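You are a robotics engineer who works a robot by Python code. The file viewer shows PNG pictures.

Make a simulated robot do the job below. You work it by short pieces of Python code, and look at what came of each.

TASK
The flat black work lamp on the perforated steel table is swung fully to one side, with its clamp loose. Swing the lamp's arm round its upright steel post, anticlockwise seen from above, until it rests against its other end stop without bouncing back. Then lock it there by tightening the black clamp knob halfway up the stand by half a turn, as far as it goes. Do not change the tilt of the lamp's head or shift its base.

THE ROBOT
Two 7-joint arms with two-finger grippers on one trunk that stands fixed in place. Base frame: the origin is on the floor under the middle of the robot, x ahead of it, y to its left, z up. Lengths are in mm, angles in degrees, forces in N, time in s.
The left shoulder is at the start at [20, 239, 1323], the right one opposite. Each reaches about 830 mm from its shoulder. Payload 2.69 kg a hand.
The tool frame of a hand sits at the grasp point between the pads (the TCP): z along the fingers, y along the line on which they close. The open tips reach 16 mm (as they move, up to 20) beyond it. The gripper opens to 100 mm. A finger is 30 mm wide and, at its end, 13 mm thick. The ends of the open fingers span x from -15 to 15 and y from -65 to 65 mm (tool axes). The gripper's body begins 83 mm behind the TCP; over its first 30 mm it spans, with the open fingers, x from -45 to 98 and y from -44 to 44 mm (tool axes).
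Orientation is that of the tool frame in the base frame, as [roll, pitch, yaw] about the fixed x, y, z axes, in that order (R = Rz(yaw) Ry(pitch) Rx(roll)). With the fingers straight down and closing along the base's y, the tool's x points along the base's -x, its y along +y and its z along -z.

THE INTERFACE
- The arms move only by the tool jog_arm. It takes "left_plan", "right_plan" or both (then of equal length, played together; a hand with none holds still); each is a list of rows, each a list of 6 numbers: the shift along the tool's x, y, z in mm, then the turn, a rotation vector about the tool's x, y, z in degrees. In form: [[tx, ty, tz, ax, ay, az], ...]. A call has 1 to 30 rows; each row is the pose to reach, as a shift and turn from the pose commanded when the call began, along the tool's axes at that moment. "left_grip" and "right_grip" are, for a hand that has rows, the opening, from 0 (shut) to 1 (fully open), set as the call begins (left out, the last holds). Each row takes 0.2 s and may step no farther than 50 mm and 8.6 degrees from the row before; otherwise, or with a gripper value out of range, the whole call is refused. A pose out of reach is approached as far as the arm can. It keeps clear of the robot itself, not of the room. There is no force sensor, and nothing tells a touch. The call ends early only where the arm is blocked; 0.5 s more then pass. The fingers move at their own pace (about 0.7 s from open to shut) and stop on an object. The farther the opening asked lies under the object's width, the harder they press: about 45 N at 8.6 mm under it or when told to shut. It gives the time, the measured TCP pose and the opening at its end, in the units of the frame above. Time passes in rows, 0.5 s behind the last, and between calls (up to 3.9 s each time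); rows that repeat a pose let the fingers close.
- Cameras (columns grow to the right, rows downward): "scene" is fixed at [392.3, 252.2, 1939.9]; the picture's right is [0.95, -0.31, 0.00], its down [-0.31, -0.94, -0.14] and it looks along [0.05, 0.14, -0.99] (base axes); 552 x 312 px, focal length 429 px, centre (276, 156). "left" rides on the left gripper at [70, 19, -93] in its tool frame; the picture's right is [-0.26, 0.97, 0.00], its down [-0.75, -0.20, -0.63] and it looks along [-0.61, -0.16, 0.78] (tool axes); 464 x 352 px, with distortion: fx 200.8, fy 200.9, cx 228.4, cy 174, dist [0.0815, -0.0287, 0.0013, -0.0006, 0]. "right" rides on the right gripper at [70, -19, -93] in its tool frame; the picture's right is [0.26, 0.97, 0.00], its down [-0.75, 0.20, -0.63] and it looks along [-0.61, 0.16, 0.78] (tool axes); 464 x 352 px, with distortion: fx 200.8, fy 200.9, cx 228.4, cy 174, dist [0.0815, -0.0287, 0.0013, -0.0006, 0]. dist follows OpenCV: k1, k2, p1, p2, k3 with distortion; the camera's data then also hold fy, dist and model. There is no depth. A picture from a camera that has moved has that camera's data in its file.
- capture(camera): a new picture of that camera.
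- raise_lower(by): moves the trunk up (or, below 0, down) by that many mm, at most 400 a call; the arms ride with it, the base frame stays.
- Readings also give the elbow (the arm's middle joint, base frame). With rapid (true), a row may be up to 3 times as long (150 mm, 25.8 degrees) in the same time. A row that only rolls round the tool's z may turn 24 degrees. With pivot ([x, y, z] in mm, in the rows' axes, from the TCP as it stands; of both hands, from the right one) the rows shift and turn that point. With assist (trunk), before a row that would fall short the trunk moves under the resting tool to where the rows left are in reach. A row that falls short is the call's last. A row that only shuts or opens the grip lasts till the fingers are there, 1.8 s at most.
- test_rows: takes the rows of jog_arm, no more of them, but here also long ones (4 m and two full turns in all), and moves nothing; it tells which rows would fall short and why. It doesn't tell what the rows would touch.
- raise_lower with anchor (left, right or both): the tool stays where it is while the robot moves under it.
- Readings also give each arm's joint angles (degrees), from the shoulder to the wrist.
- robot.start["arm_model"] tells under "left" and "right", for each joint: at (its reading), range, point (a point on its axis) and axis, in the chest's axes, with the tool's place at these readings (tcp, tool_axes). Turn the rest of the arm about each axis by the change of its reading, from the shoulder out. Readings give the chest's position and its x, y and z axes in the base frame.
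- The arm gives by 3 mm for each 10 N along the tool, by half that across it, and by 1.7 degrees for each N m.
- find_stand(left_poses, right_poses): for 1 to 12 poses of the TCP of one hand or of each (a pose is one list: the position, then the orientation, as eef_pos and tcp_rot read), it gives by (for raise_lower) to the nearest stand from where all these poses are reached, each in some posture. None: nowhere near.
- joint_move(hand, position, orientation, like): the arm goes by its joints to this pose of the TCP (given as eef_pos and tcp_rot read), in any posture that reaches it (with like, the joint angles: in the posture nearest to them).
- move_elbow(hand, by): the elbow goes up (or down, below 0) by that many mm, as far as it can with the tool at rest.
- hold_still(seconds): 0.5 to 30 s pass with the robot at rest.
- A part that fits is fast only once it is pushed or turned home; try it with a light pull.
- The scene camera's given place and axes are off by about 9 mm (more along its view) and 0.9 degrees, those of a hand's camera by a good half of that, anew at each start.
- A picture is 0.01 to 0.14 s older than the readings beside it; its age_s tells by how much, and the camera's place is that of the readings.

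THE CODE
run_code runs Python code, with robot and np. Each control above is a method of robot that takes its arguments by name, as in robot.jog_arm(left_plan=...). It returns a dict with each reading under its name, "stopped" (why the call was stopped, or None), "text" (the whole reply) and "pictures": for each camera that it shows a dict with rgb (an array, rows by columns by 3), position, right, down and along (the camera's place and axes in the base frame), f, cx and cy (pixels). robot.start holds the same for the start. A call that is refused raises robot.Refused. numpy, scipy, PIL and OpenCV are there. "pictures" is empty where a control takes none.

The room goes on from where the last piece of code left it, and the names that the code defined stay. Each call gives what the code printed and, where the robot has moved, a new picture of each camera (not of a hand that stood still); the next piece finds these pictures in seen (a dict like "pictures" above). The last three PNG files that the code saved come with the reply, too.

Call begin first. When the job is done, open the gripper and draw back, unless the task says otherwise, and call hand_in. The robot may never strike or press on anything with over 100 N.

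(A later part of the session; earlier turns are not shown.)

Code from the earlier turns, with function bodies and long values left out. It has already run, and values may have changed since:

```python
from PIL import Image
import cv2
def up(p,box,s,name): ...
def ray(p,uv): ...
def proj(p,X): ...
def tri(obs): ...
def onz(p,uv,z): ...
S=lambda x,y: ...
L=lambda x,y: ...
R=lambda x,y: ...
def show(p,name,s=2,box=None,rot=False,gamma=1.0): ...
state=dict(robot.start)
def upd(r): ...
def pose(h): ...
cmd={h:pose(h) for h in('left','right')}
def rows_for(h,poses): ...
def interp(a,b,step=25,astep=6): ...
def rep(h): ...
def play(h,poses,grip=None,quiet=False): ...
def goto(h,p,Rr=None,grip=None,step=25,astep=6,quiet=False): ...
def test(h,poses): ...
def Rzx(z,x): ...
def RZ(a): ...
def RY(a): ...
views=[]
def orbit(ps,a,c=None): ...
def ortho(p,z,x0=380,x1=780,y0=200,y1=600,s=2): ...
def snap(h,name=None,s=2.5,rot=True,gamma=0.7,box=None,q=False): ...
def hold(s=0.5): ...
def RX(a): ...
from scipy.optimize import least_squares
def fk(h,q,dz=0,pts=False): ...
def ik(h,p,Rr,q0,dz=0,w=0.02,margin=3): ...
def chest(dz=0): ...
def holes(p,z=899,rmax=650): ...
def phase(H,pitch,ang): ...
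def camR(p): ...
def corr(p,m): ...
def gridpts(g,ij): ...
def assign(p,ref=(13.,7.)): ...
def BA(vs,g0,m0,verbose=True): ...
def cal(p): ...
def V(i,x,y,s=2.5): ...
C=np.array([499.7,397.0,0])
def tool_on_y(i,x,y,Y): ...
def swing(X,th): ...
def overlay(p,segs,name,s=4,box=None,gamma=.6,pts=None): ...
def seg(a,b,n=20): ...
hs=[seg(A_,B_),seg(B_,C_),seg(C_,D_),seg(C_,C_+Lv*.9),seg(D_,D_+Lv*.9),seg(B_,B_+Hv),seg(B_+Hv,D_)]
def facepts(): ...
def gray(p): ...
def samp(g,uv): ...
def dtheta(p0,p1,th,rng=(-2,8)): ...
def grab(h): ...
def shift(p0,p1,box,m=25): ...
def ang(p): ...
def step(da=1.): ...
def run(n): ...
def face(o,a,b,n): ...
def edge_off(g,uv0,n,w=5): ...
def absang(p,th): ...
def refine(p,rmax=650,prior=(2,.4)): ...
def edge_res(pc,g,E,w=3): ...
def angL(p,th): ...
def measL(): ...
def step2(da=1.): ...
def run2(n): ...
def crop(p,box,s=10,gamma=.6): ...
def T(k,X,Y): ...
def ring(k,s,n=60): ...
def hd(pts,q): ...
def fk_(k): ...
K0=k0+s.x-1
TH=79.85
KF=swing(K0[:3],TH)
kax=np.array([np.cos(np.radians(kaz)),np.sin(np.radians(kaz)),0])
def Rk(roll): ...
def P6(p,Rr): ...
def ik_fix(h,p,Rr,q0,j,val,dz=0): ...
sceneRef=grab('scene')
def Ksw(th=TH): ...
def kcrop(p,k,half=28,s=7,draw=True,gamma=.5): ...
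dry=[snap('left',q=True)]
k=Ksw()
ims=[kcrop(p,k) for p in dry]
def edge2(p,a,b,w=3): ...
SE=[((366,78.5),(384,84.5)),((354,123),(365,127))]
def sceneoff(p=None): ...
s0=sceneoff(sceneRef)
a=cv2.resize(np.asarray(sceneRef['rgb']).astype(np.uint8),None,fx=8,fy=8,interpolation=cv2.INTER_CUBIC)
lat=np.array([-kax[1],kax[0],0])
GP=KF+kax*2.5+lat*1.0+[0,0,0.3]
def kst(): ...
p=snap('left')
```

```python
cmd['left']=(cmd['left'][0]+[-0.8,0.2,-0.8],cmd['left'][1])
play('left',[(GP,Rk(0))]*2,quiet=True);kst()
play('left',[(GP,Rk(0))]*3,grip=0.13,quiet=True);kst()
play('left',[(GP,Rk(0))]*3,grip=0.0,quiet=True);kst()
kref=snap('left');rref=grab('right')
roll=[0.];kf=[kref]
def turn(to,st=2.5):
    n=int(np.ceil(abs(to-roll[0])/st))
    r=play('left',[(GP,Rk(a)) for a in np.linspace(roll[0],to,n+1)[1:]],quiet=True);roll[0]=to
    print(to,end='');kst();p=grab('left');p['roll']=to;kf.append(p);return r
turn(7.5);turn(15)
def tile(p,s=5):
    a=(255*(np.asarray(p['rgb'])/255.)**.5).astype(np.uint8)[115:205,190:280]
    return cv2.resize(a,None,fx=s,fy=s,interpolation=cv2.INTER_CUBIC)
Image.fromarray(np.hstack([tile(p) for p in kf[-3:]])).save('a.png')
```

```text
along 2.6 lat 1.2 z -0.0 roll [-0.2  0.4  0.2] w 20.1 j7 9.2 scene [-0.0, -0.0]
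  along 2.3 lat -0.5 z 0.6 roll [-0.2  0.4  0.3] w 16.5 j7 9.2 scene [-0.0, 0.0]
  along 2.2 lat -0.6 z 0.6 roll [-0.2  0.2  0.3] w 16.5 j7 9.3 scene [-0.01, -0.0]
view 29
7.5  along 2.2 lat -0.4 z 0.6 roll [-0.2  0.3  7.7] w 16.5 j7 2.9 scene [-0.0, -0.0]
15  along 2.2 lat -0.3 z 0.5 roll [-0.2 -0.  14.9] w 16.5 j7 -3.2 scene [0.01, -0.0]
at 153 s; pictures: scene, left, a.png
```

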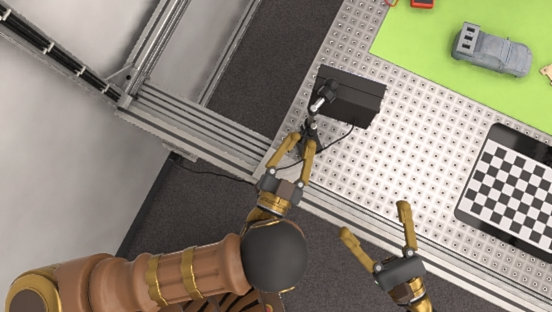

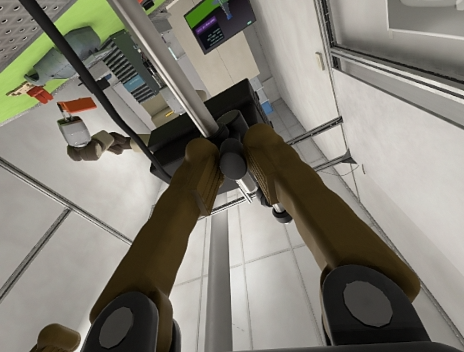

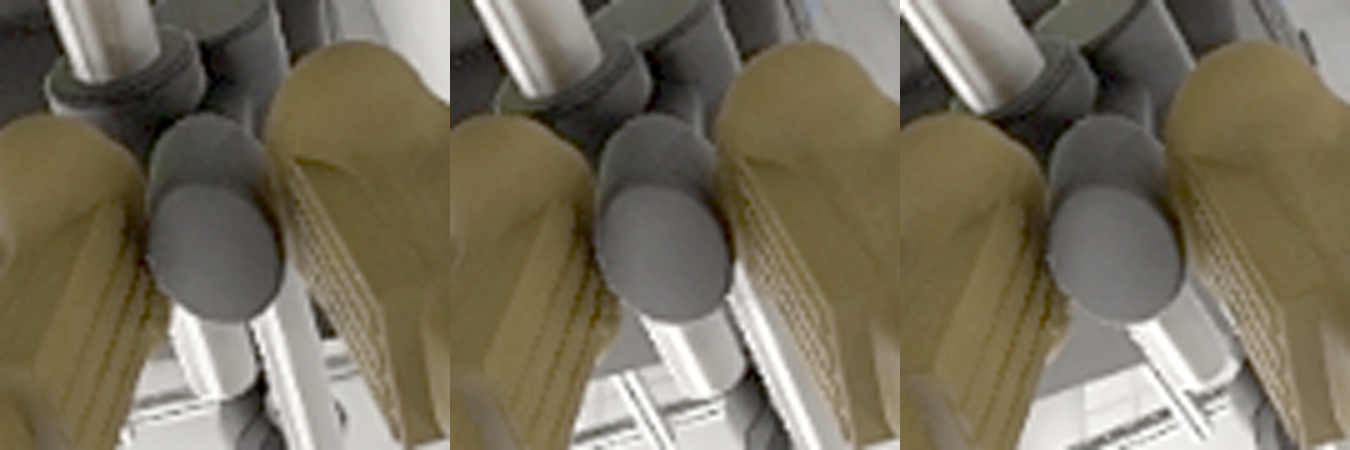

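```python
for a in range(30,151,15):
    r=turn(a)
    so=sceneoff()-s0
    if r['stopped'] or abs(state['left_width']-16.5)>0.6 or abs(so[0])>0.6: print('halt');break
ims=[tile(p,4) for p in kf[-8:]]
Image.fromarray(np.vstack([np.hstack(ims[:4]),np.hstack(ims[4:])])).save('a.png')
show(grab('right'),'b.png',2.5,gamma=.7);rep('left')
```

```text
30  along 2.2 lat -0.1 z 0.5 roll [-0.2  0.3 30.1] w 16.5 j7 -16.2 scene [0.0, -0.03]
45  along 2.2 lat 0.1 z 0.3 roll [ 0.1  0.1 45.2] w 16.5 j7 -31.2 scene [0.0, -0.04]
60  along 2.3 lat 2.4 z -0.7 roll [ 0.2  0.2 60.1] w 16.5 j7 -46.3 scene [0.01, -0.05]
75  along 2.3 lat 2.4 z -0.8 roll [ 0.4  0.3 75. ] w 16.5 j7 -61.4 scene [0.0, -0.06]
90  along 2.3 lat 2.6 z -1.1 roll [ 0.3  0.5 89.9] w 16.5 j7 -74.9 scene [0.0, -0.07]
105  along 2.7 lat 0.9 z -2.1 roll [  0.4   0.6 105. ] w 16.5 j7 -90.8 scene [0.0, -0.1]
120  along 2.7 lat 0.9 z -2.3 roll [  0.5   0.9 120. ] w 16.5 j7 -106.0 scene [0.0, -0.12]
135  along 2.7 lat 0.8 z -2.5 roll [  0.6   0.7 135.2] w 16.5 j7 -121.0 scene [0.0, -0.12]
150  along 2.8 lat 0.6 z -2.6 roll [  0.7   0.7 149.7] w 16.5 j7 -136.0 scene [0.01, -0.11]
left t 168.5 pos [ 466.9  377.  1079.3] rot [ 91.2 -59.7 136.1] w 16.5 err [-0.5  0.1 -2.9] [-0.6  0.2  0.4] 
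  j [ 106.7   -9.3   -3.9  118.    54.4   91.5 -136. ] elbow [ 335.5  191.7 1386.8]
at 169 s; pictures: scene, left, a.png, b.png
```

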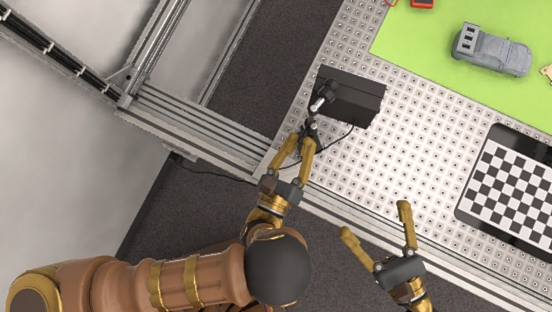

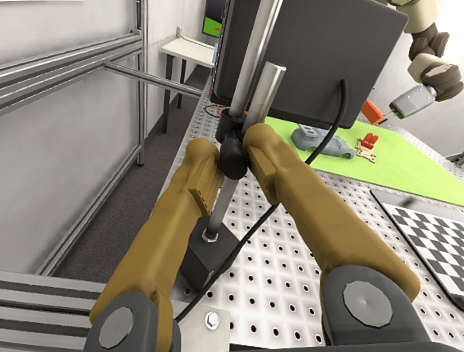

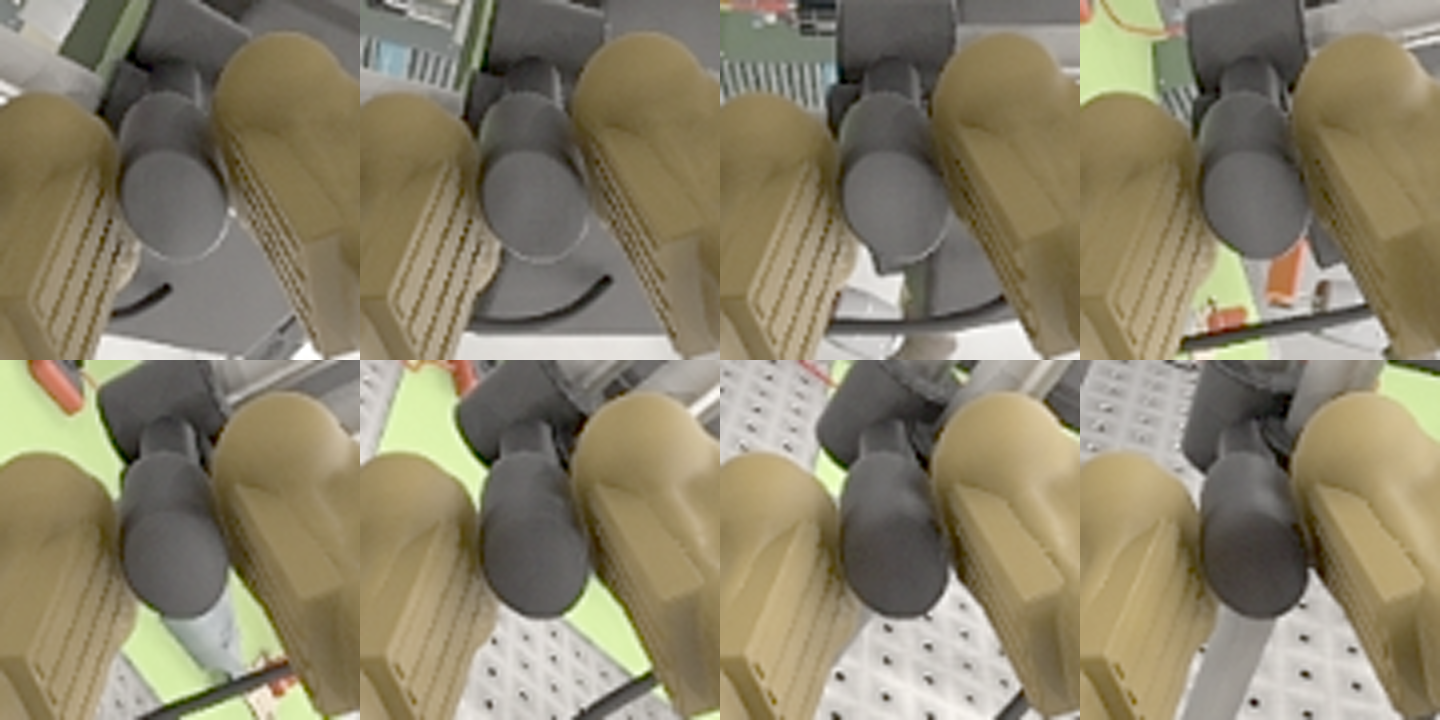

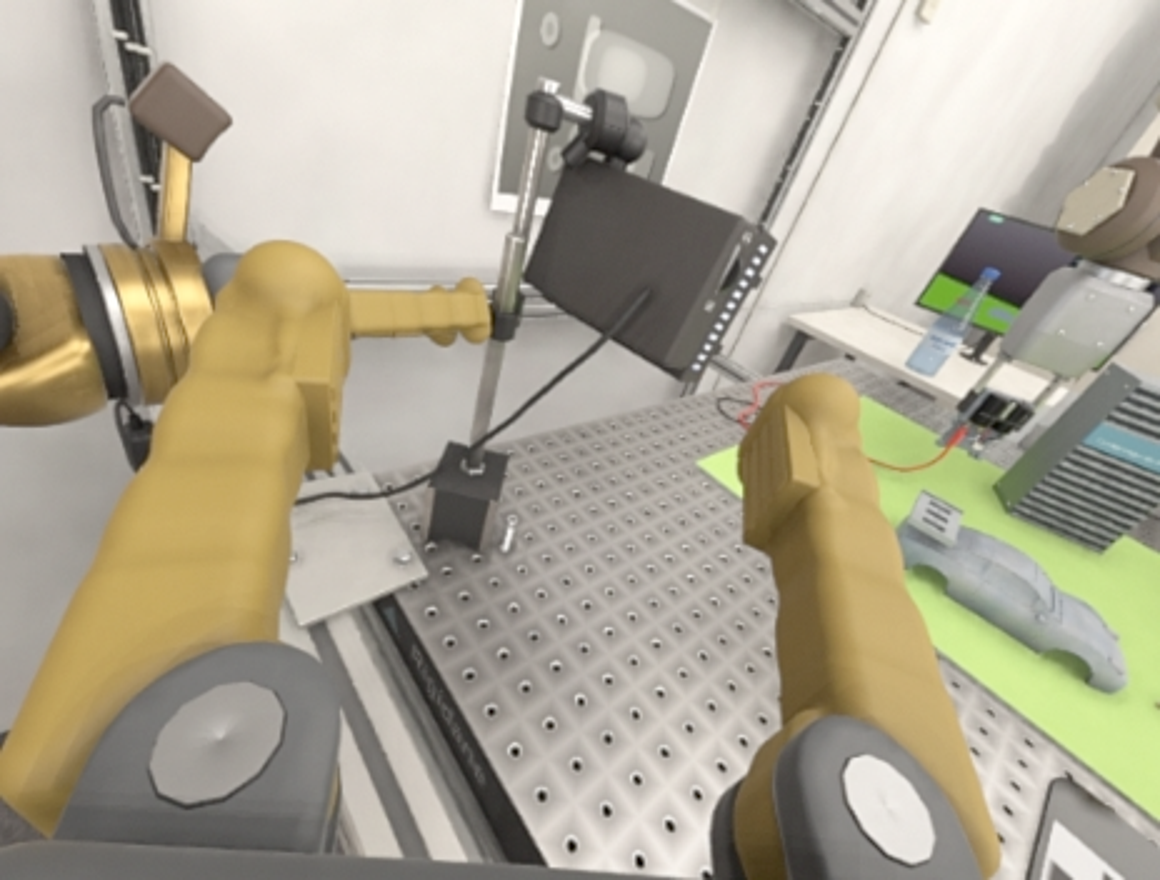

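```python
GP=KF+kax*2.7+lat*1.3+[0,0,-2.0]
def rollm():
    Rr=Rk(0).inv()*pose('left')[1];x=Rr.apply([1,0,0]);return np.degrees(np.arctan2(x[1],x[0]))%360
for a in (160,168,174,178,181,184):
    r=turn(a,2);print('    measured roll %.1f'%rollm())
    if r['stopped'] or abs(state['left_width']-16.5)>0.6 or a-rollm()>1.5: print('halt');break
ims=[tile(p,4) for p in kf[-8:]]
Image.fromarray(np.vstack([np.hstack(ims[:4]),np.hstack(ims[4:])])).save('a.png');rep('left')
```

```text
160  along 1.7 lat 0.5 z -0.5 roll [  0.4   0.6 159.8] w 16.5 j7 -144.7 scene [-0.0, -0.11]
    measured roll 159.8
168  along 1.7 lat 0.4 z -0.5 roll [  0.3   0.3 168.1] w 16.5 j7 -151.9 scene [0.01, -0.11]
    measured roll 168.1
174  along 1.7 lat 0.4 z -0.6 roll [  0.1   0.6 173.7] w 16.5 j7 -156.8 scene [0.01, -0.11]
    measured roll 173.7
178  along 1.7 lat 0.2 z -0.6 roll [ -0.2   0.5 178.1] w 16.5 j7 -160.5 scene [0.01, -0.11]
    measured roll 178.1
181  along 1.7 lat 0.2 z -0.6 roll [   0.1   -0.5 -179.3] w 16.5 j7 -162.8 scene [0.0, -0.14]
    measured roll 180.7
184  along 1.8 lat 0.2 z -0.9 roll [  -0.    -0.2 -176.7] w 16.5 j7 -164.9 scene [0.01, -0.13]
    measured roll 183.3
left t 174.4 pos [ 467.3  378.  1081. ] rot [-90.3 -86.7 -42.8] w 16.5 err [-0.2  1.4  1.1] [-0.5 -0.5  0.1] 
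  j [ 105.2  -16.7   -9.4  117.6   58.5   85.5 -164.9] elbow [ 325.2  151.  1375.1]
at 174 s; pictures: scene, left, a.png
```

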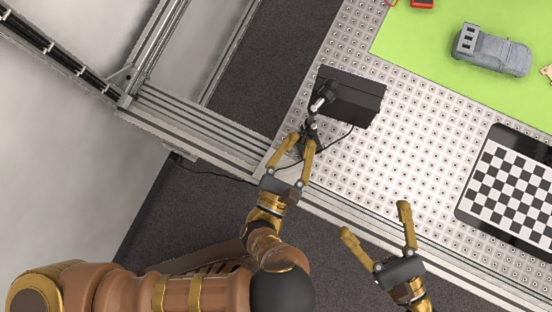

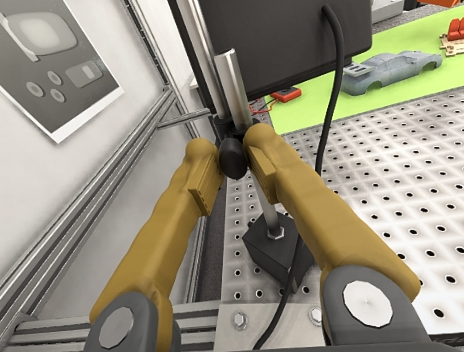

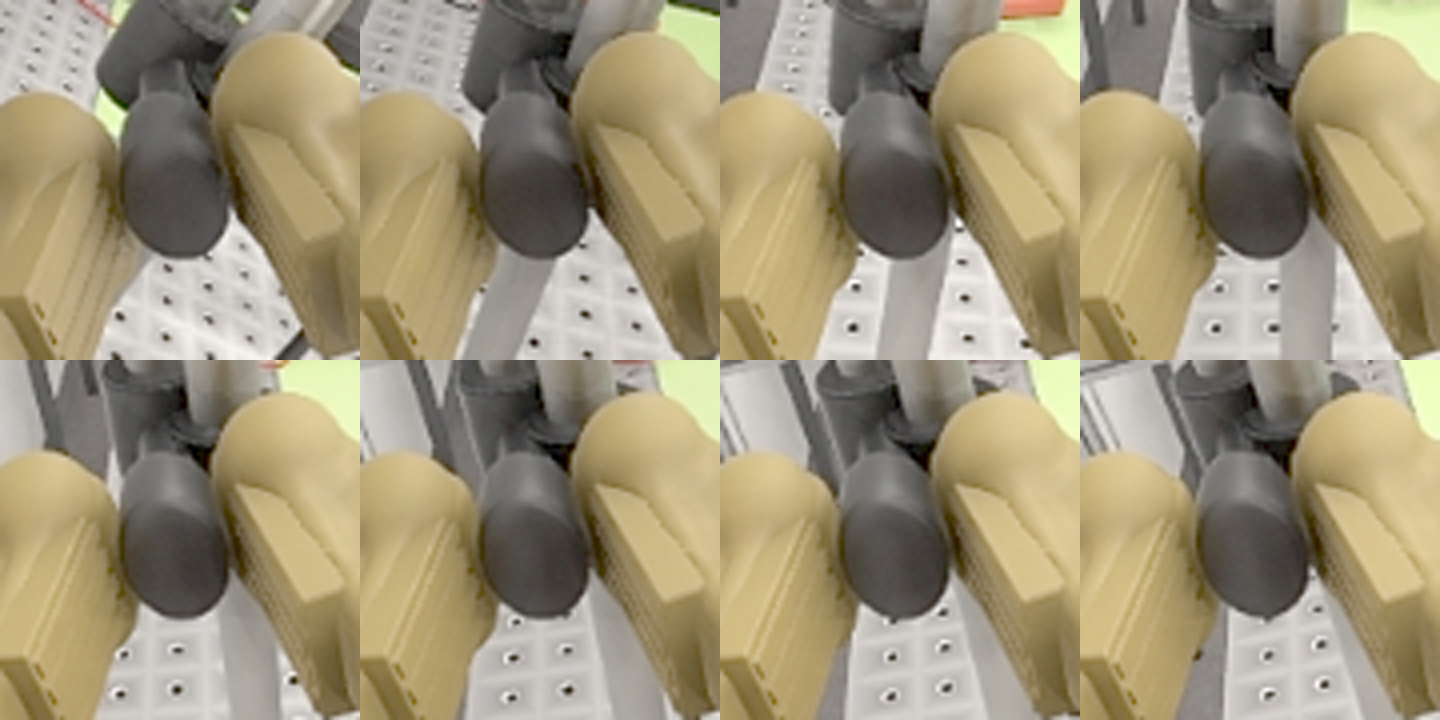

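```python
for a in (186,188):
    r=turn(a,2);print('    measured roll %.1f'%rollm())
    if r['stopped']: break
def tile2(p,s=12):
    a=(255*(np.asarray(p['rgb'])/255.)**.5).astype(np.uint8)[132:186,214:254]
    return cv2.resize(a,None,fx=s,fy=s,interpolation=cv2.INTER_CUBIC)
sel=[p for p in kf if p.get('roll') in (168,174,178,181,184,186,188)]
ims=[tile2(p,9) for p in sel];ims.append(np.abs(ims[-1].astype(int)-ims[1]).astype(np.uint8))
Image.fromarray(np.vstack([np.hstack(ims[:4]),np.hstack(ims[4:])])).save('a.png')
# knob angle in hand from outline
def knob_phi(p):
    pc=cal(p);tp_,tR=p['pose'];g=gray(p)
    def pts(x,t): 
        c,s=np.cos(np.radians(x[2])),np.sin(np.radians(x[2]));u=11.2*np.cos(t);v=7.6*np.sin(t)
        return proj(pc,tp_+tR.apply(np.c_[x[0]+c*u-s*v,x[1]+s*u+c*v,np.full(len(t),2.5)]))
    t=np.radians(np.arange(115,246,5.));x=np.zeros(3)
    for it in range(4):
        uv=pts(x,t);tg=pts(x,t+.01)-uv;n=np.c_[tg[:,1],-tg[:,0]];n/=np.linalg.norm(n,axis=1)[:,None]
        n*=np.sign(((uv-[233,163])*n).sum(1))[:,None]
        ts=np.arange(-3,3.01,.1);prof=np.array([samp(g,uv+s*n) for s in ts]);d=np.gradient(prof,axis=0)
        d=np.clip(d-.5*d.max(0),0,None);o=(d*ts[:,None]).sum(0)/d.sum(0);tgt=uv+o[:,None]*n
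        x=least_squares(lambda y:((pts(y,t)-tgt)*n).sum(1)/.2,x+.01,loss='soft_l1').x
    return x
for p in sel: print(p['roll'],np.round(knob_phi(p),2).tolist())
```

```text
186  along 1.8 lat 0.2 z -0.8 roll [  -0.3   -0.5 -174.7] w 16.5 j7 -166.9 scene [0.01, -0.15]
    measured roll 185.3
188  along 1.8 lat 0.2 z -0.5 roll [  -0.3   -0.2 -172.6] w 16.5 j7 -168.5 scene [0.01, -0.15]
    measured roll 187.4
168 [-0.16, 1.61, 3.96]
174 [-0.07, 1.18, 4.61]
178 [-0.34, 0.4, -2.04]
181 [0.24, 1.99, 9.24]
184 [1.87, 1.67, 2.75]
186 [0.71, 0.17, -4.67]
188 [1.21, 0.3, -2.02]
at 176 s; pictures: scene, left, a.png
```

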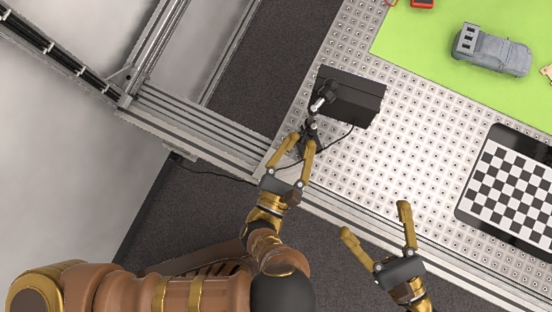

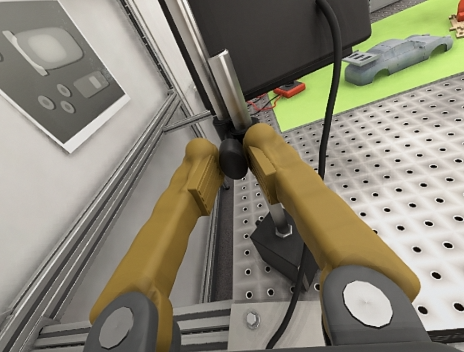

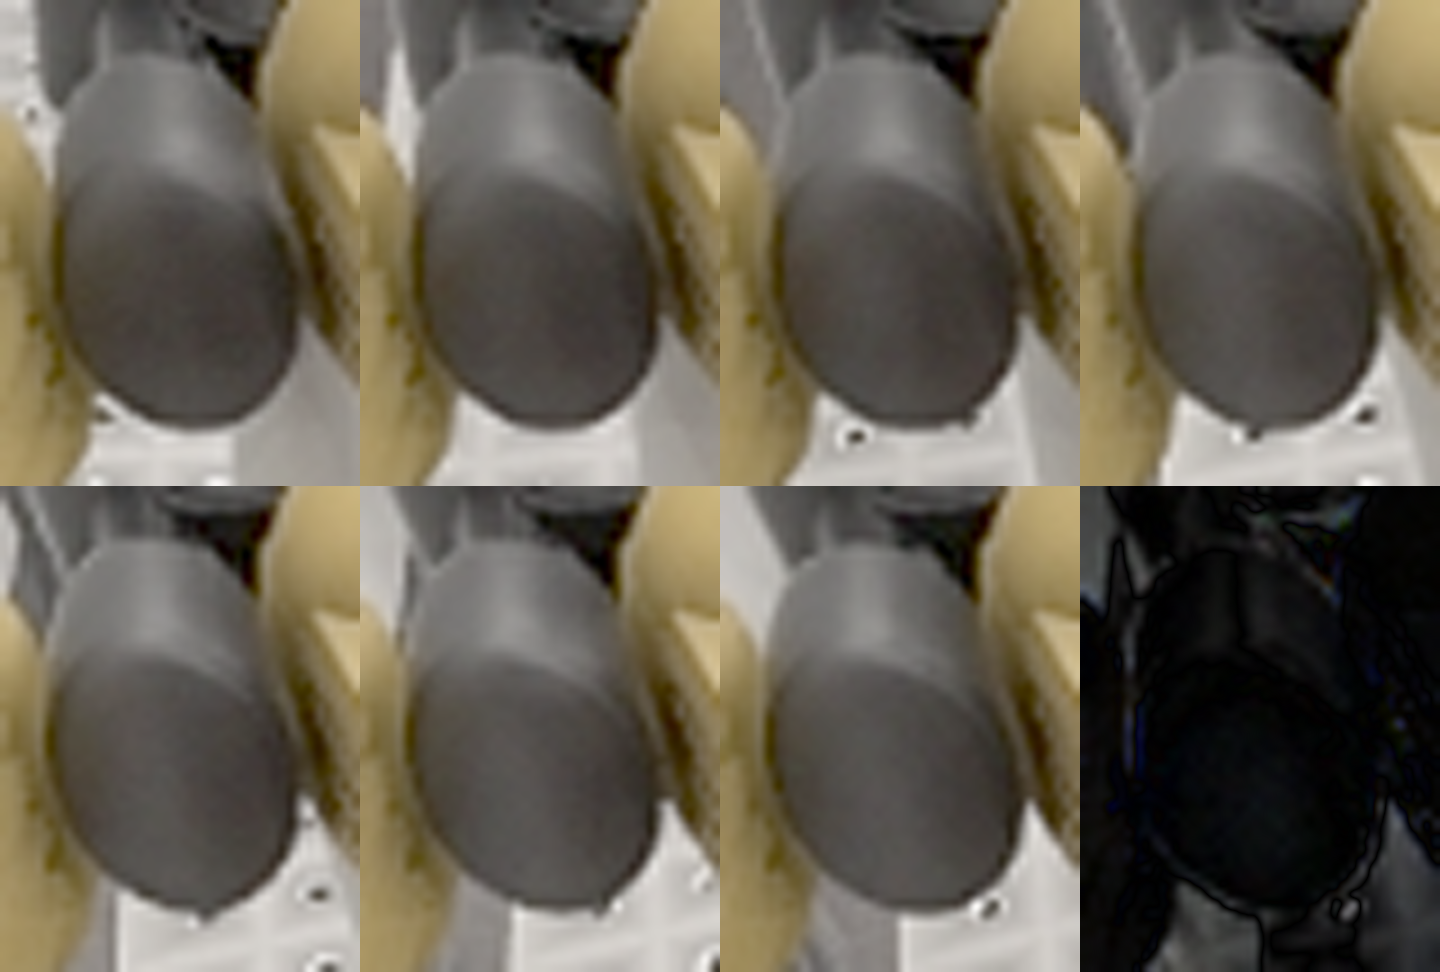

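```python
turn(185,2)
play('left',[(GP,Rk(185))]*4,grip=0.32,quiet=True);kst()
goto('left',KF+kax*40,Rk(180),step=6);kst()
pa=snap('left');refine(pa)
goto('left',KF+kax*40,Rk(135),astep=8);pb=snap('left');refine(pb)
goto('left',KF+kax*40,Rk(90),astep=8);pc_=snap('left');refine(pc_)
k=Ksw()
Image.fromarray(np.vstack([np.hstack([kcrop(p,k,24,9) for p in (dry[4],dry[3],dry[2])]),np.hstack([kcrop(p,k,24,9) for p in (pa,pb,pc_)])])).save('a.png')
```

```text
185  along 1.8 lat 0.2 z -0.6 roll [   0.1   -0.5 -174.9] w 16.5 j7 -168.4 scene [-0.01, -0.18]
  along 2.8 lat 3.2 z -2.2 roll [  -0.    -0.  -174.9] w 32.2 j7 -168.4 scene [0.0, -0.19]
left t 179.9 pos [ 441.2  348.  1084.7] rot [-84.3 -89.8 -48.9] w 32.2 err [ 0.2 -2.3  2.8] [0.2 0.1 0. ] 
  j [ 105.9  -16.3   -2.8  121.8   61.1   92.3 -161.7] elbow [ 326.4  148.6 1379. ]
  along 41.5 lat 1.7 z 2.8 roll [   0.    -0.  -179.8] w 32.2 j7 -161.7 scene [0.0, -0.19]
view 30
left t 182.0 pos [ 442.1  348.  1083.6] rot [ 90.3 -45.3 136.4] w 32.2 err [ 1.1 -2.3  1.7] [ 0.1  0.4 -0.2] 
  j [ 106.5   -7.3    3.   122.2   55.7  100.2 -122. ] elbow [ 333.5  195.6 1383.2]
view 31
left t 183.7 pos [ 441.1  348.8 1083. ] rot [ 90.1  -0.2 136.5] w 32.2 err [ 0.1 -1.5  1.1] [ 0.1  0.2 -0.3] 
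  j [106.3  -4.    5.1 122.4  53.6 103.3 -78.9] elbow [ 338.5  212.1 1383.1]
view 32
at 184 s; pictures: scene, left, a.png
```

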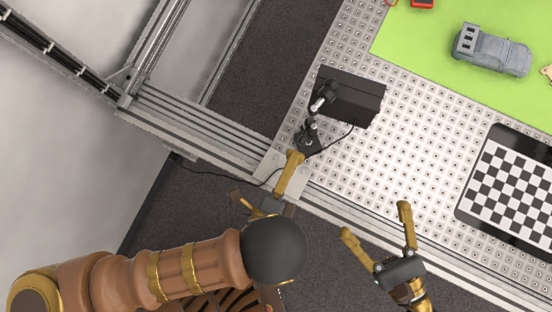

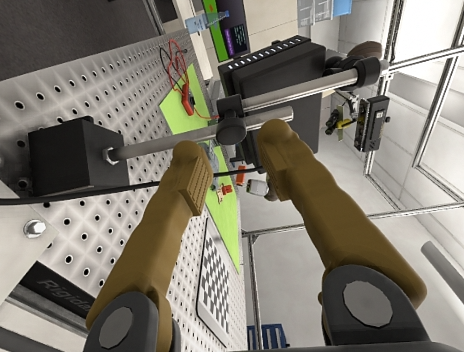

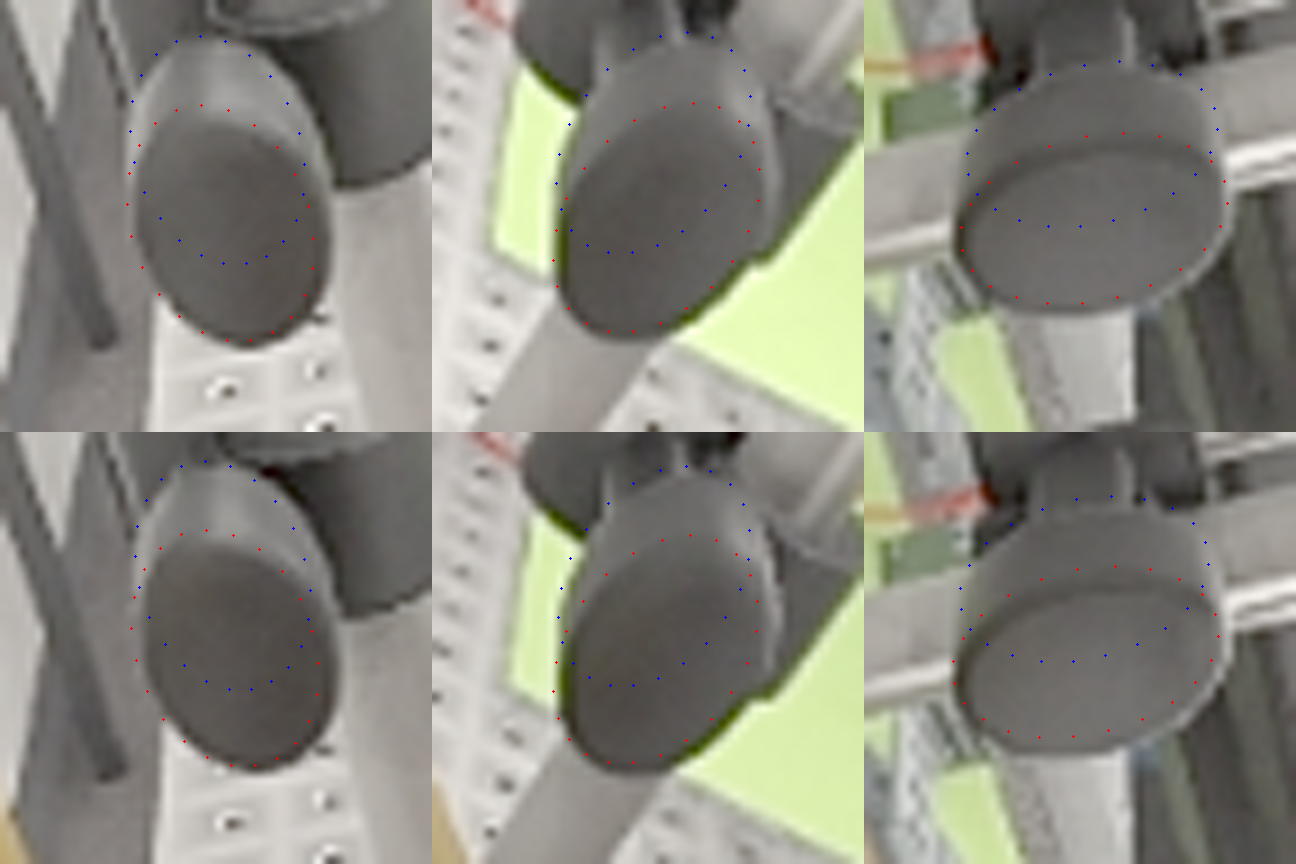

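```python
def front(p,off=(0,0),rot=0,s=14,half=15):
    pc=cal(p);u,v=np.meshgrid(np.arange(-half,half,1/s),np.arange(-half,half,1/s))
    c,sn=np.cos(np.radians(rot)),np.sin(np.radians(rot));u,v=c*u-sn*v+off[0],sn*u+c*v+off[1]
    X=KF+kax*.7+u.reshape(-1,1)*lat+v.reshape(-1,1)*np.array([0,0,-1.])
    uv=proj(pc,X).astype(np.float32)
    return cv2.remap(np.asarray(p['rgb']).astype(np.uint8),uv[:,0].reshape(u.shape),uv[:,1].reshape(u.shape),cv2.INTER_CUBIC)
def gm(a): return (255*np.clip((a/255.)**.5*1.5-.2,0,1)).astype(np.uint8)
Image.fromarray(np.vstack([np.hstack([gm(front(p)) for p in (dry[4],dry[3],dry[2])]),np.hstack([gm(front(p)) for p in (pa,pb,pc_)])])).save('a.png')
from scipy.optimize import minimize
u,v=np.meshgrid(np.arange(-15,15,1/4),np.arange(-15,15,1/4));mask=(u/9.5)**2+(v/13)**2<1
def feat(a):
    g=np.log(a.astype(float).mean(2)+10);return np.clip(g,None,np.median(g[mask])+.45)
for b,a in ((dry[4],pa),(dry[3],pb),(dry[2],pc_)):
    fb=feat(front(b,s=4))
    def c(x):
        r=(feat(front(a,x[:2],x[2],s=4))-fb)[mask];r-=np.median(r);return np.sqrt(r*r+.02**2).mean()
    s=minimize(c,[0,0,0],method='Nelder-Mead',options=dict(initial_simplex=[[0,0,0],[.5,0,0],[0,.5,0],[0,0,3]]));print(s.x,s.fun)
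```

```text
[ 0.1  0.  -1.8] 0.04866671971618117
[ 0.4  0.1 -0.3] 0.05417441090671644
[ 0.7 -0.4 -0.9] 0.056150876252010644
at 184 s; pictures: a.png
```

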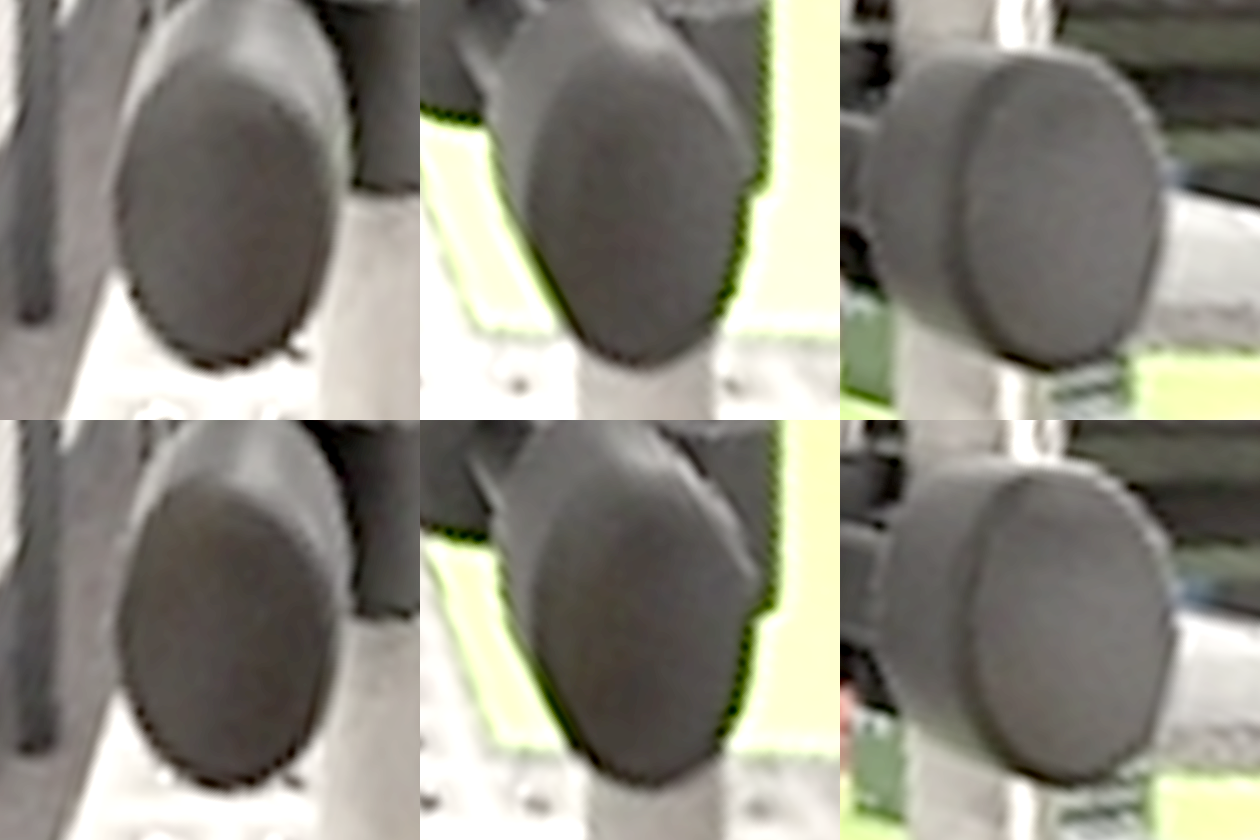

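```python
cmd['left']=(cmd['left'][0]+[0.4,-2.0,1.5],cmd['left'][1])
play('left',[(KF+kax*40,Rk(a)) for a in np.arange(80,-1,-10)],quiet=True);kst()
GP=KF+kax*2.5+lat*0.8+[0,0,0.]
goto('left',GP+kax*10,Rk(0),step=8,quiet=True);kst()
goto('left',GP,Rk(0),step=3,quiet=True);kst()
```

```text
Traceback (most recent call last):
  File "code51", line 3, in <module>
    play('left',[(KF+kax*40,Rk(a)) for a in np.arange(80,-1,-10)],quiet=True);kst()
    ~~~~^^^^^^^^^^^^^^^^^^^^^^^^^^^^^^^^^^^^^^^^^^^^^^^^^^^^^^^^^^^^^^^^^^^^^
  File "code4", line 27, in play
    r=upd(robot.jog_arm(**kw))
          ~~~~~~~~~~~~~^^^^^^
Refused: row 1 steps farther than a row can; nothing moved
at 184 s; pictures: scene
```

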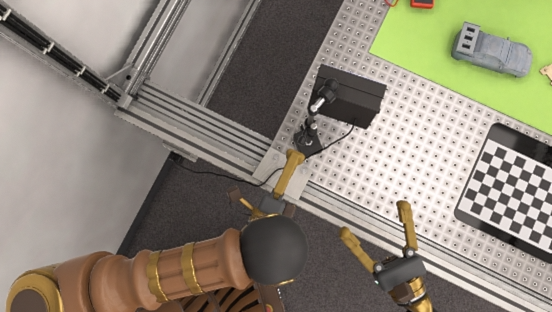

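```python
goto('left',KF+kax*40,Rk(0),astep=8,quiet=True);kst()
GP=KF+kax*2.5+lat*0.8+[0,0,0.]
goto('left',GP+kax*10,Rk(0),step=8,quiet=True);kst()
goto('left',GP,Rk(0),step=3,quiet=True);kst()
p=snap('left');Image.fromarray(kcrop(p,Ksw(),60,7)).save('a.png')
```

```text
along 38.8 lat -0.1 z -1.6 roll [-0.  -0.1  0.3] w 32.2 j7 12.0 scene [0.0, -0.19]
  along 11.6 lat -0.2 z -0.7 roll [ 0.1 -0.1  0.3] w 32.2 j7 10.4 scene [-0.01, -0.19]
  along 3.0 lat 1.0 z -1.4 roll [ 0.1 -0.1  0.3] w 32.2 j7 9.7 scene [-0.0, -0.19]
view 33
at 189 s; pictures: scene, left, a.png
```

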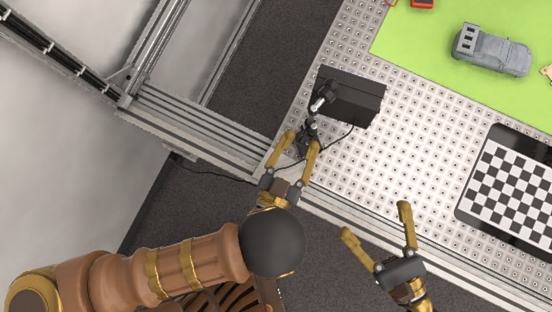

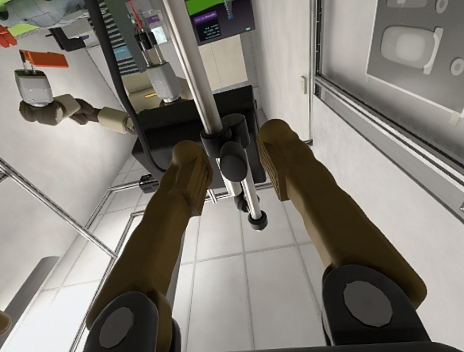

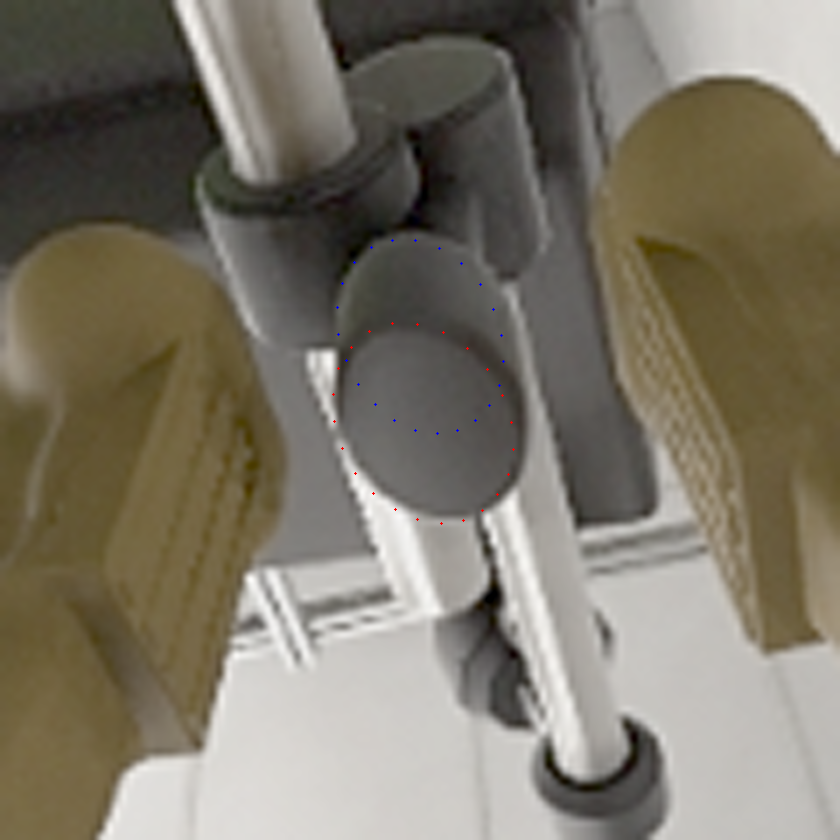

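```python
GP=KF+kax*2.5+lat*0.6+[0,0,0.7]
play('left',[(GP,Rk(0))]*3,grip=0.2,quiet=True);kst()
play('left',[(GP,Rk(0))]*3,grip=0.13,quiet=True);kst()
play('left',[(GP,Rk(0))]*3,grip=0.0,quiet=True);kst()
kf2=[grab('left')];roll[0]=0.
for a in (4,7,10):
    r=turn(a,1.5);kf2.append(kf[-1])
    if r['stopped'] or a-rollm()>1.5: print('halt');break
def fit_rot(b,a):
    fb=feat(front(b,s=4))
    def c(x):
        r=(feat(front(a,x[:2],x[2],s=4))-fb)[mask];r-=np.median(r);return np.sqrt(r*r+.02**2).mean()
    return minimize(c,[0,0,0],method='Nelder-Mead',options=dict(initial_simplex=[[0,0,0],[.5,0,0],[0,.5,0],[0,0,3]])).x
Image.fromarray(np.vstack([np.hstack([gm(front(p,s=11)) for p in kf2]),np.hstack([gm(front(p,s=11)) for p in (kf[0],kf[1],kf[2],kf[3])])])).save('a.png')
Image.fromarray(np.hstack([tile2(p,9) for p in kf2])).save('b.png')
print([fit_rot(kf2[0],p) for p in kf2[1:]],[fit_rot(kf[0],p) for p in kf[1:3]])
```

```text
along 3.3 lat -0.4 z -1.2 roll [ 0.2 -0.1  0.4] w 20.1 j7 9.8 scene [0.0, -0.19]
  along 2.1 lat 0.9 z -0.5 roll [-0.1 -0.   0.5] w 16.7 j7 9.6 scene [0.01, -0.21]
  along 2.0 lat 0.9 z -0.5 roll [0.1 0.  0.3] w 16.7 j7 9.6 scene [-0.0, -0.2]
4  along 2.0 lat 0.9 z -0.6 roll [ 0.2 -0.1  3.6] w 16.7 j7 6.9 scene [0.0, -0.21]
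7  along 2.0 lat 0.9 z -0.3 roll [0.2 0.3 6.5] w 16.7 j7 4.5 scene [-0.0, -0.21]
10  along 2.0 lat 0.9 z -0.0 roll [0.2 0.2 9.2] w 16.7 j7 2.1 scene [-0.0, -0.21]
[array([-0.5, -0.6,  3. ]), array([ 1.1, -0.7,  3.8]), array([0.6, 0.4, 5.1])] [array([-0.3,  0.8,  7.6]), array([-1.2, -0.5, 15.1])]
at 195 s; pictures: scene, left, a.png, b.png
```

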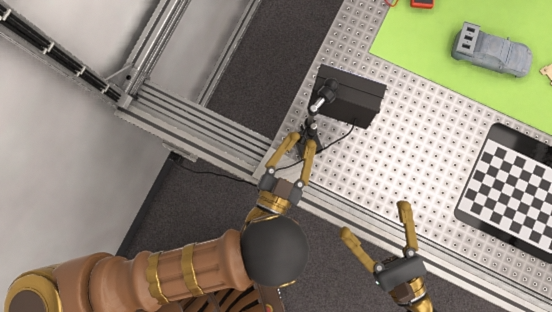

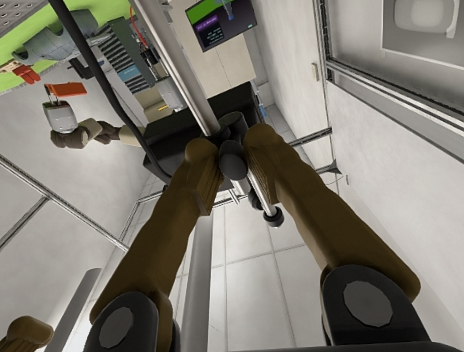

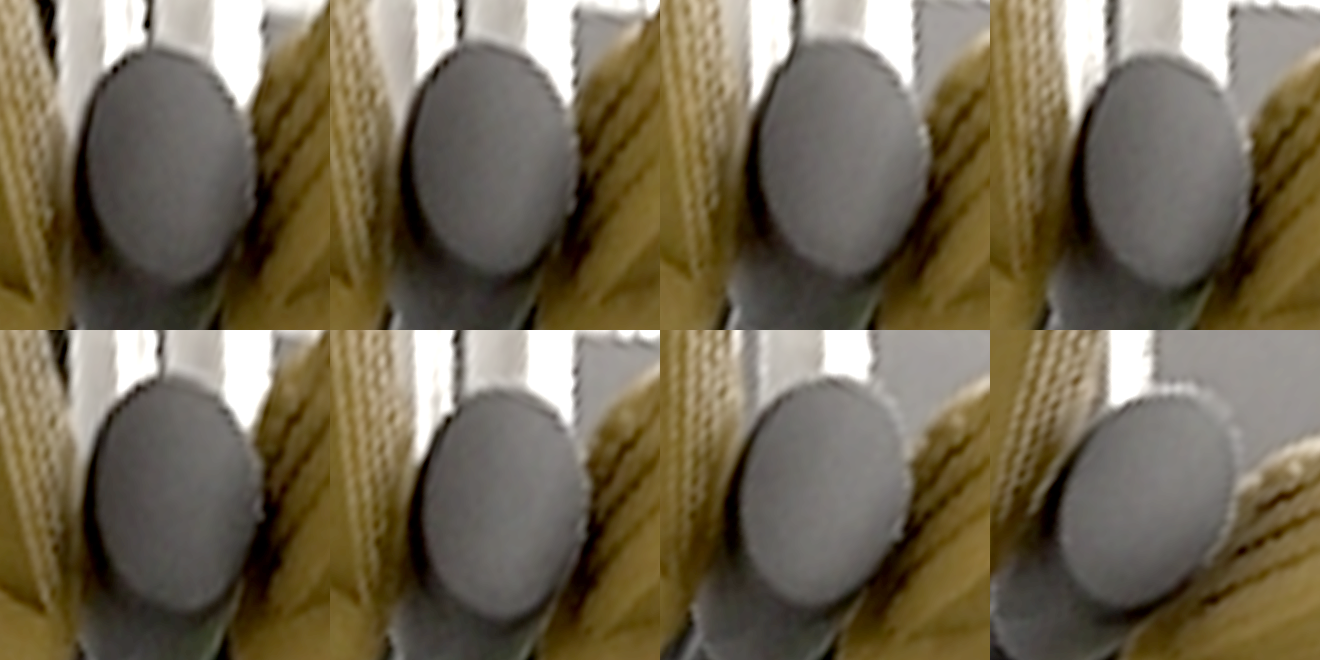

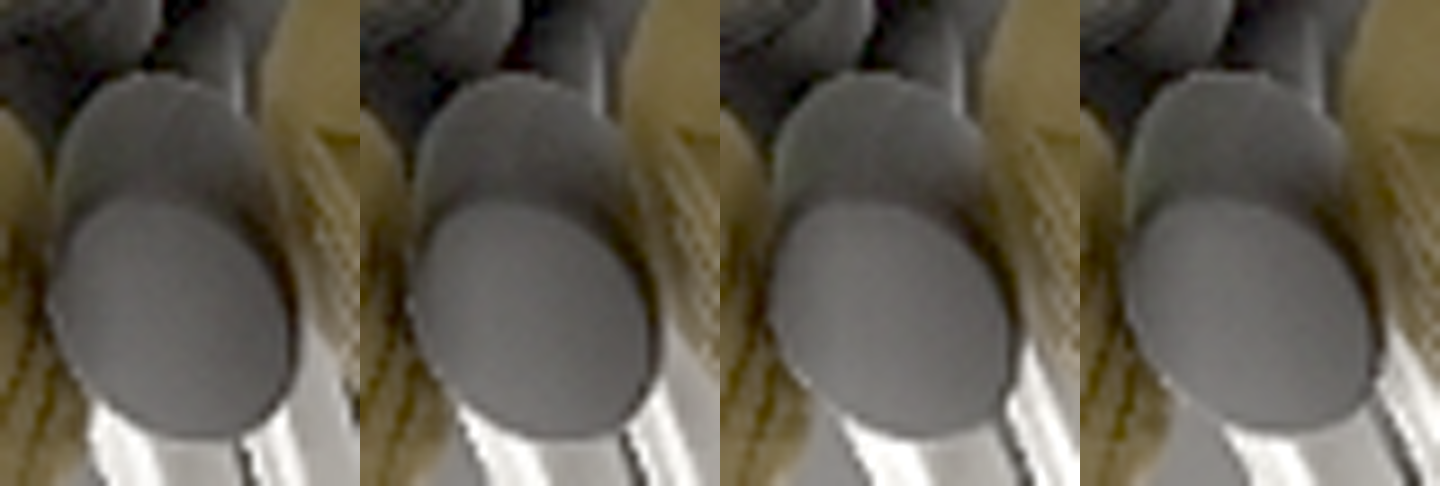

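```python
play('left',[(GP,Rk(roll[0]))]*4,grip=0.34,quiet=True);kst()
goto('left',KF+kax*40,Rk(roll[0]),step=6,quiet=True);kst()
goto('left',KF+kax*40,Rk(0),quiet=True);p0=snap('left')
goto('left',KF+kax*40,Rk(90),astep=8,quiet=True);p90=snap('left');refine(p90)
goto('left',KF+kax*40,Rk(180),astep=8,quiet=True);p180=snap('left');refine(p180);kst()
print(fit_rot(dry[0],p0),fit_rot(dry[2],p90),fit_rot(dry[4],p180))
print(fit_rot(pc_,p90),fit_rot(pa,p180))
Image.fromarray(np.vstack([np.hstack([gm(front(p)) for p in (dry[0],dry[2],dry[4])]),np.hstack([gm(front(p)) for p in (p0,p90,p180)])])).save('a.png')
overlay(p180,[swing(s,79.65) for s in hs]+[seg(C+[0,0,957],C+[0,0,1132])],'b.png',3)
```

```text
along 2.7 lat -0.9 z -0.1 roll [ 0.2  0.  10. ] w 34.3 j7 1.6 scene [-0.01, -0.21]
  along 39.8 lat -0.5 z -0.5 roll [ 0.1  0.  10. ] w 34.3 j7 4.0 scene [-0.01, -0.21]
view 34
view 35
view 36
  along 39.4 lat -1.0 z -1.7 roll [  -0.1    0.4 -179.7] w 34.3 j7 -161.4 scene [-0.01, -0.22]
[0.5 1.6 0.2] [0.1 0.1 0.3] [0.2 0.1 0.2]
[-0.7  0.4  1.5] [0.  0.  1.4]
at 205 s; pictures: scene, left, a.png, b.png
```

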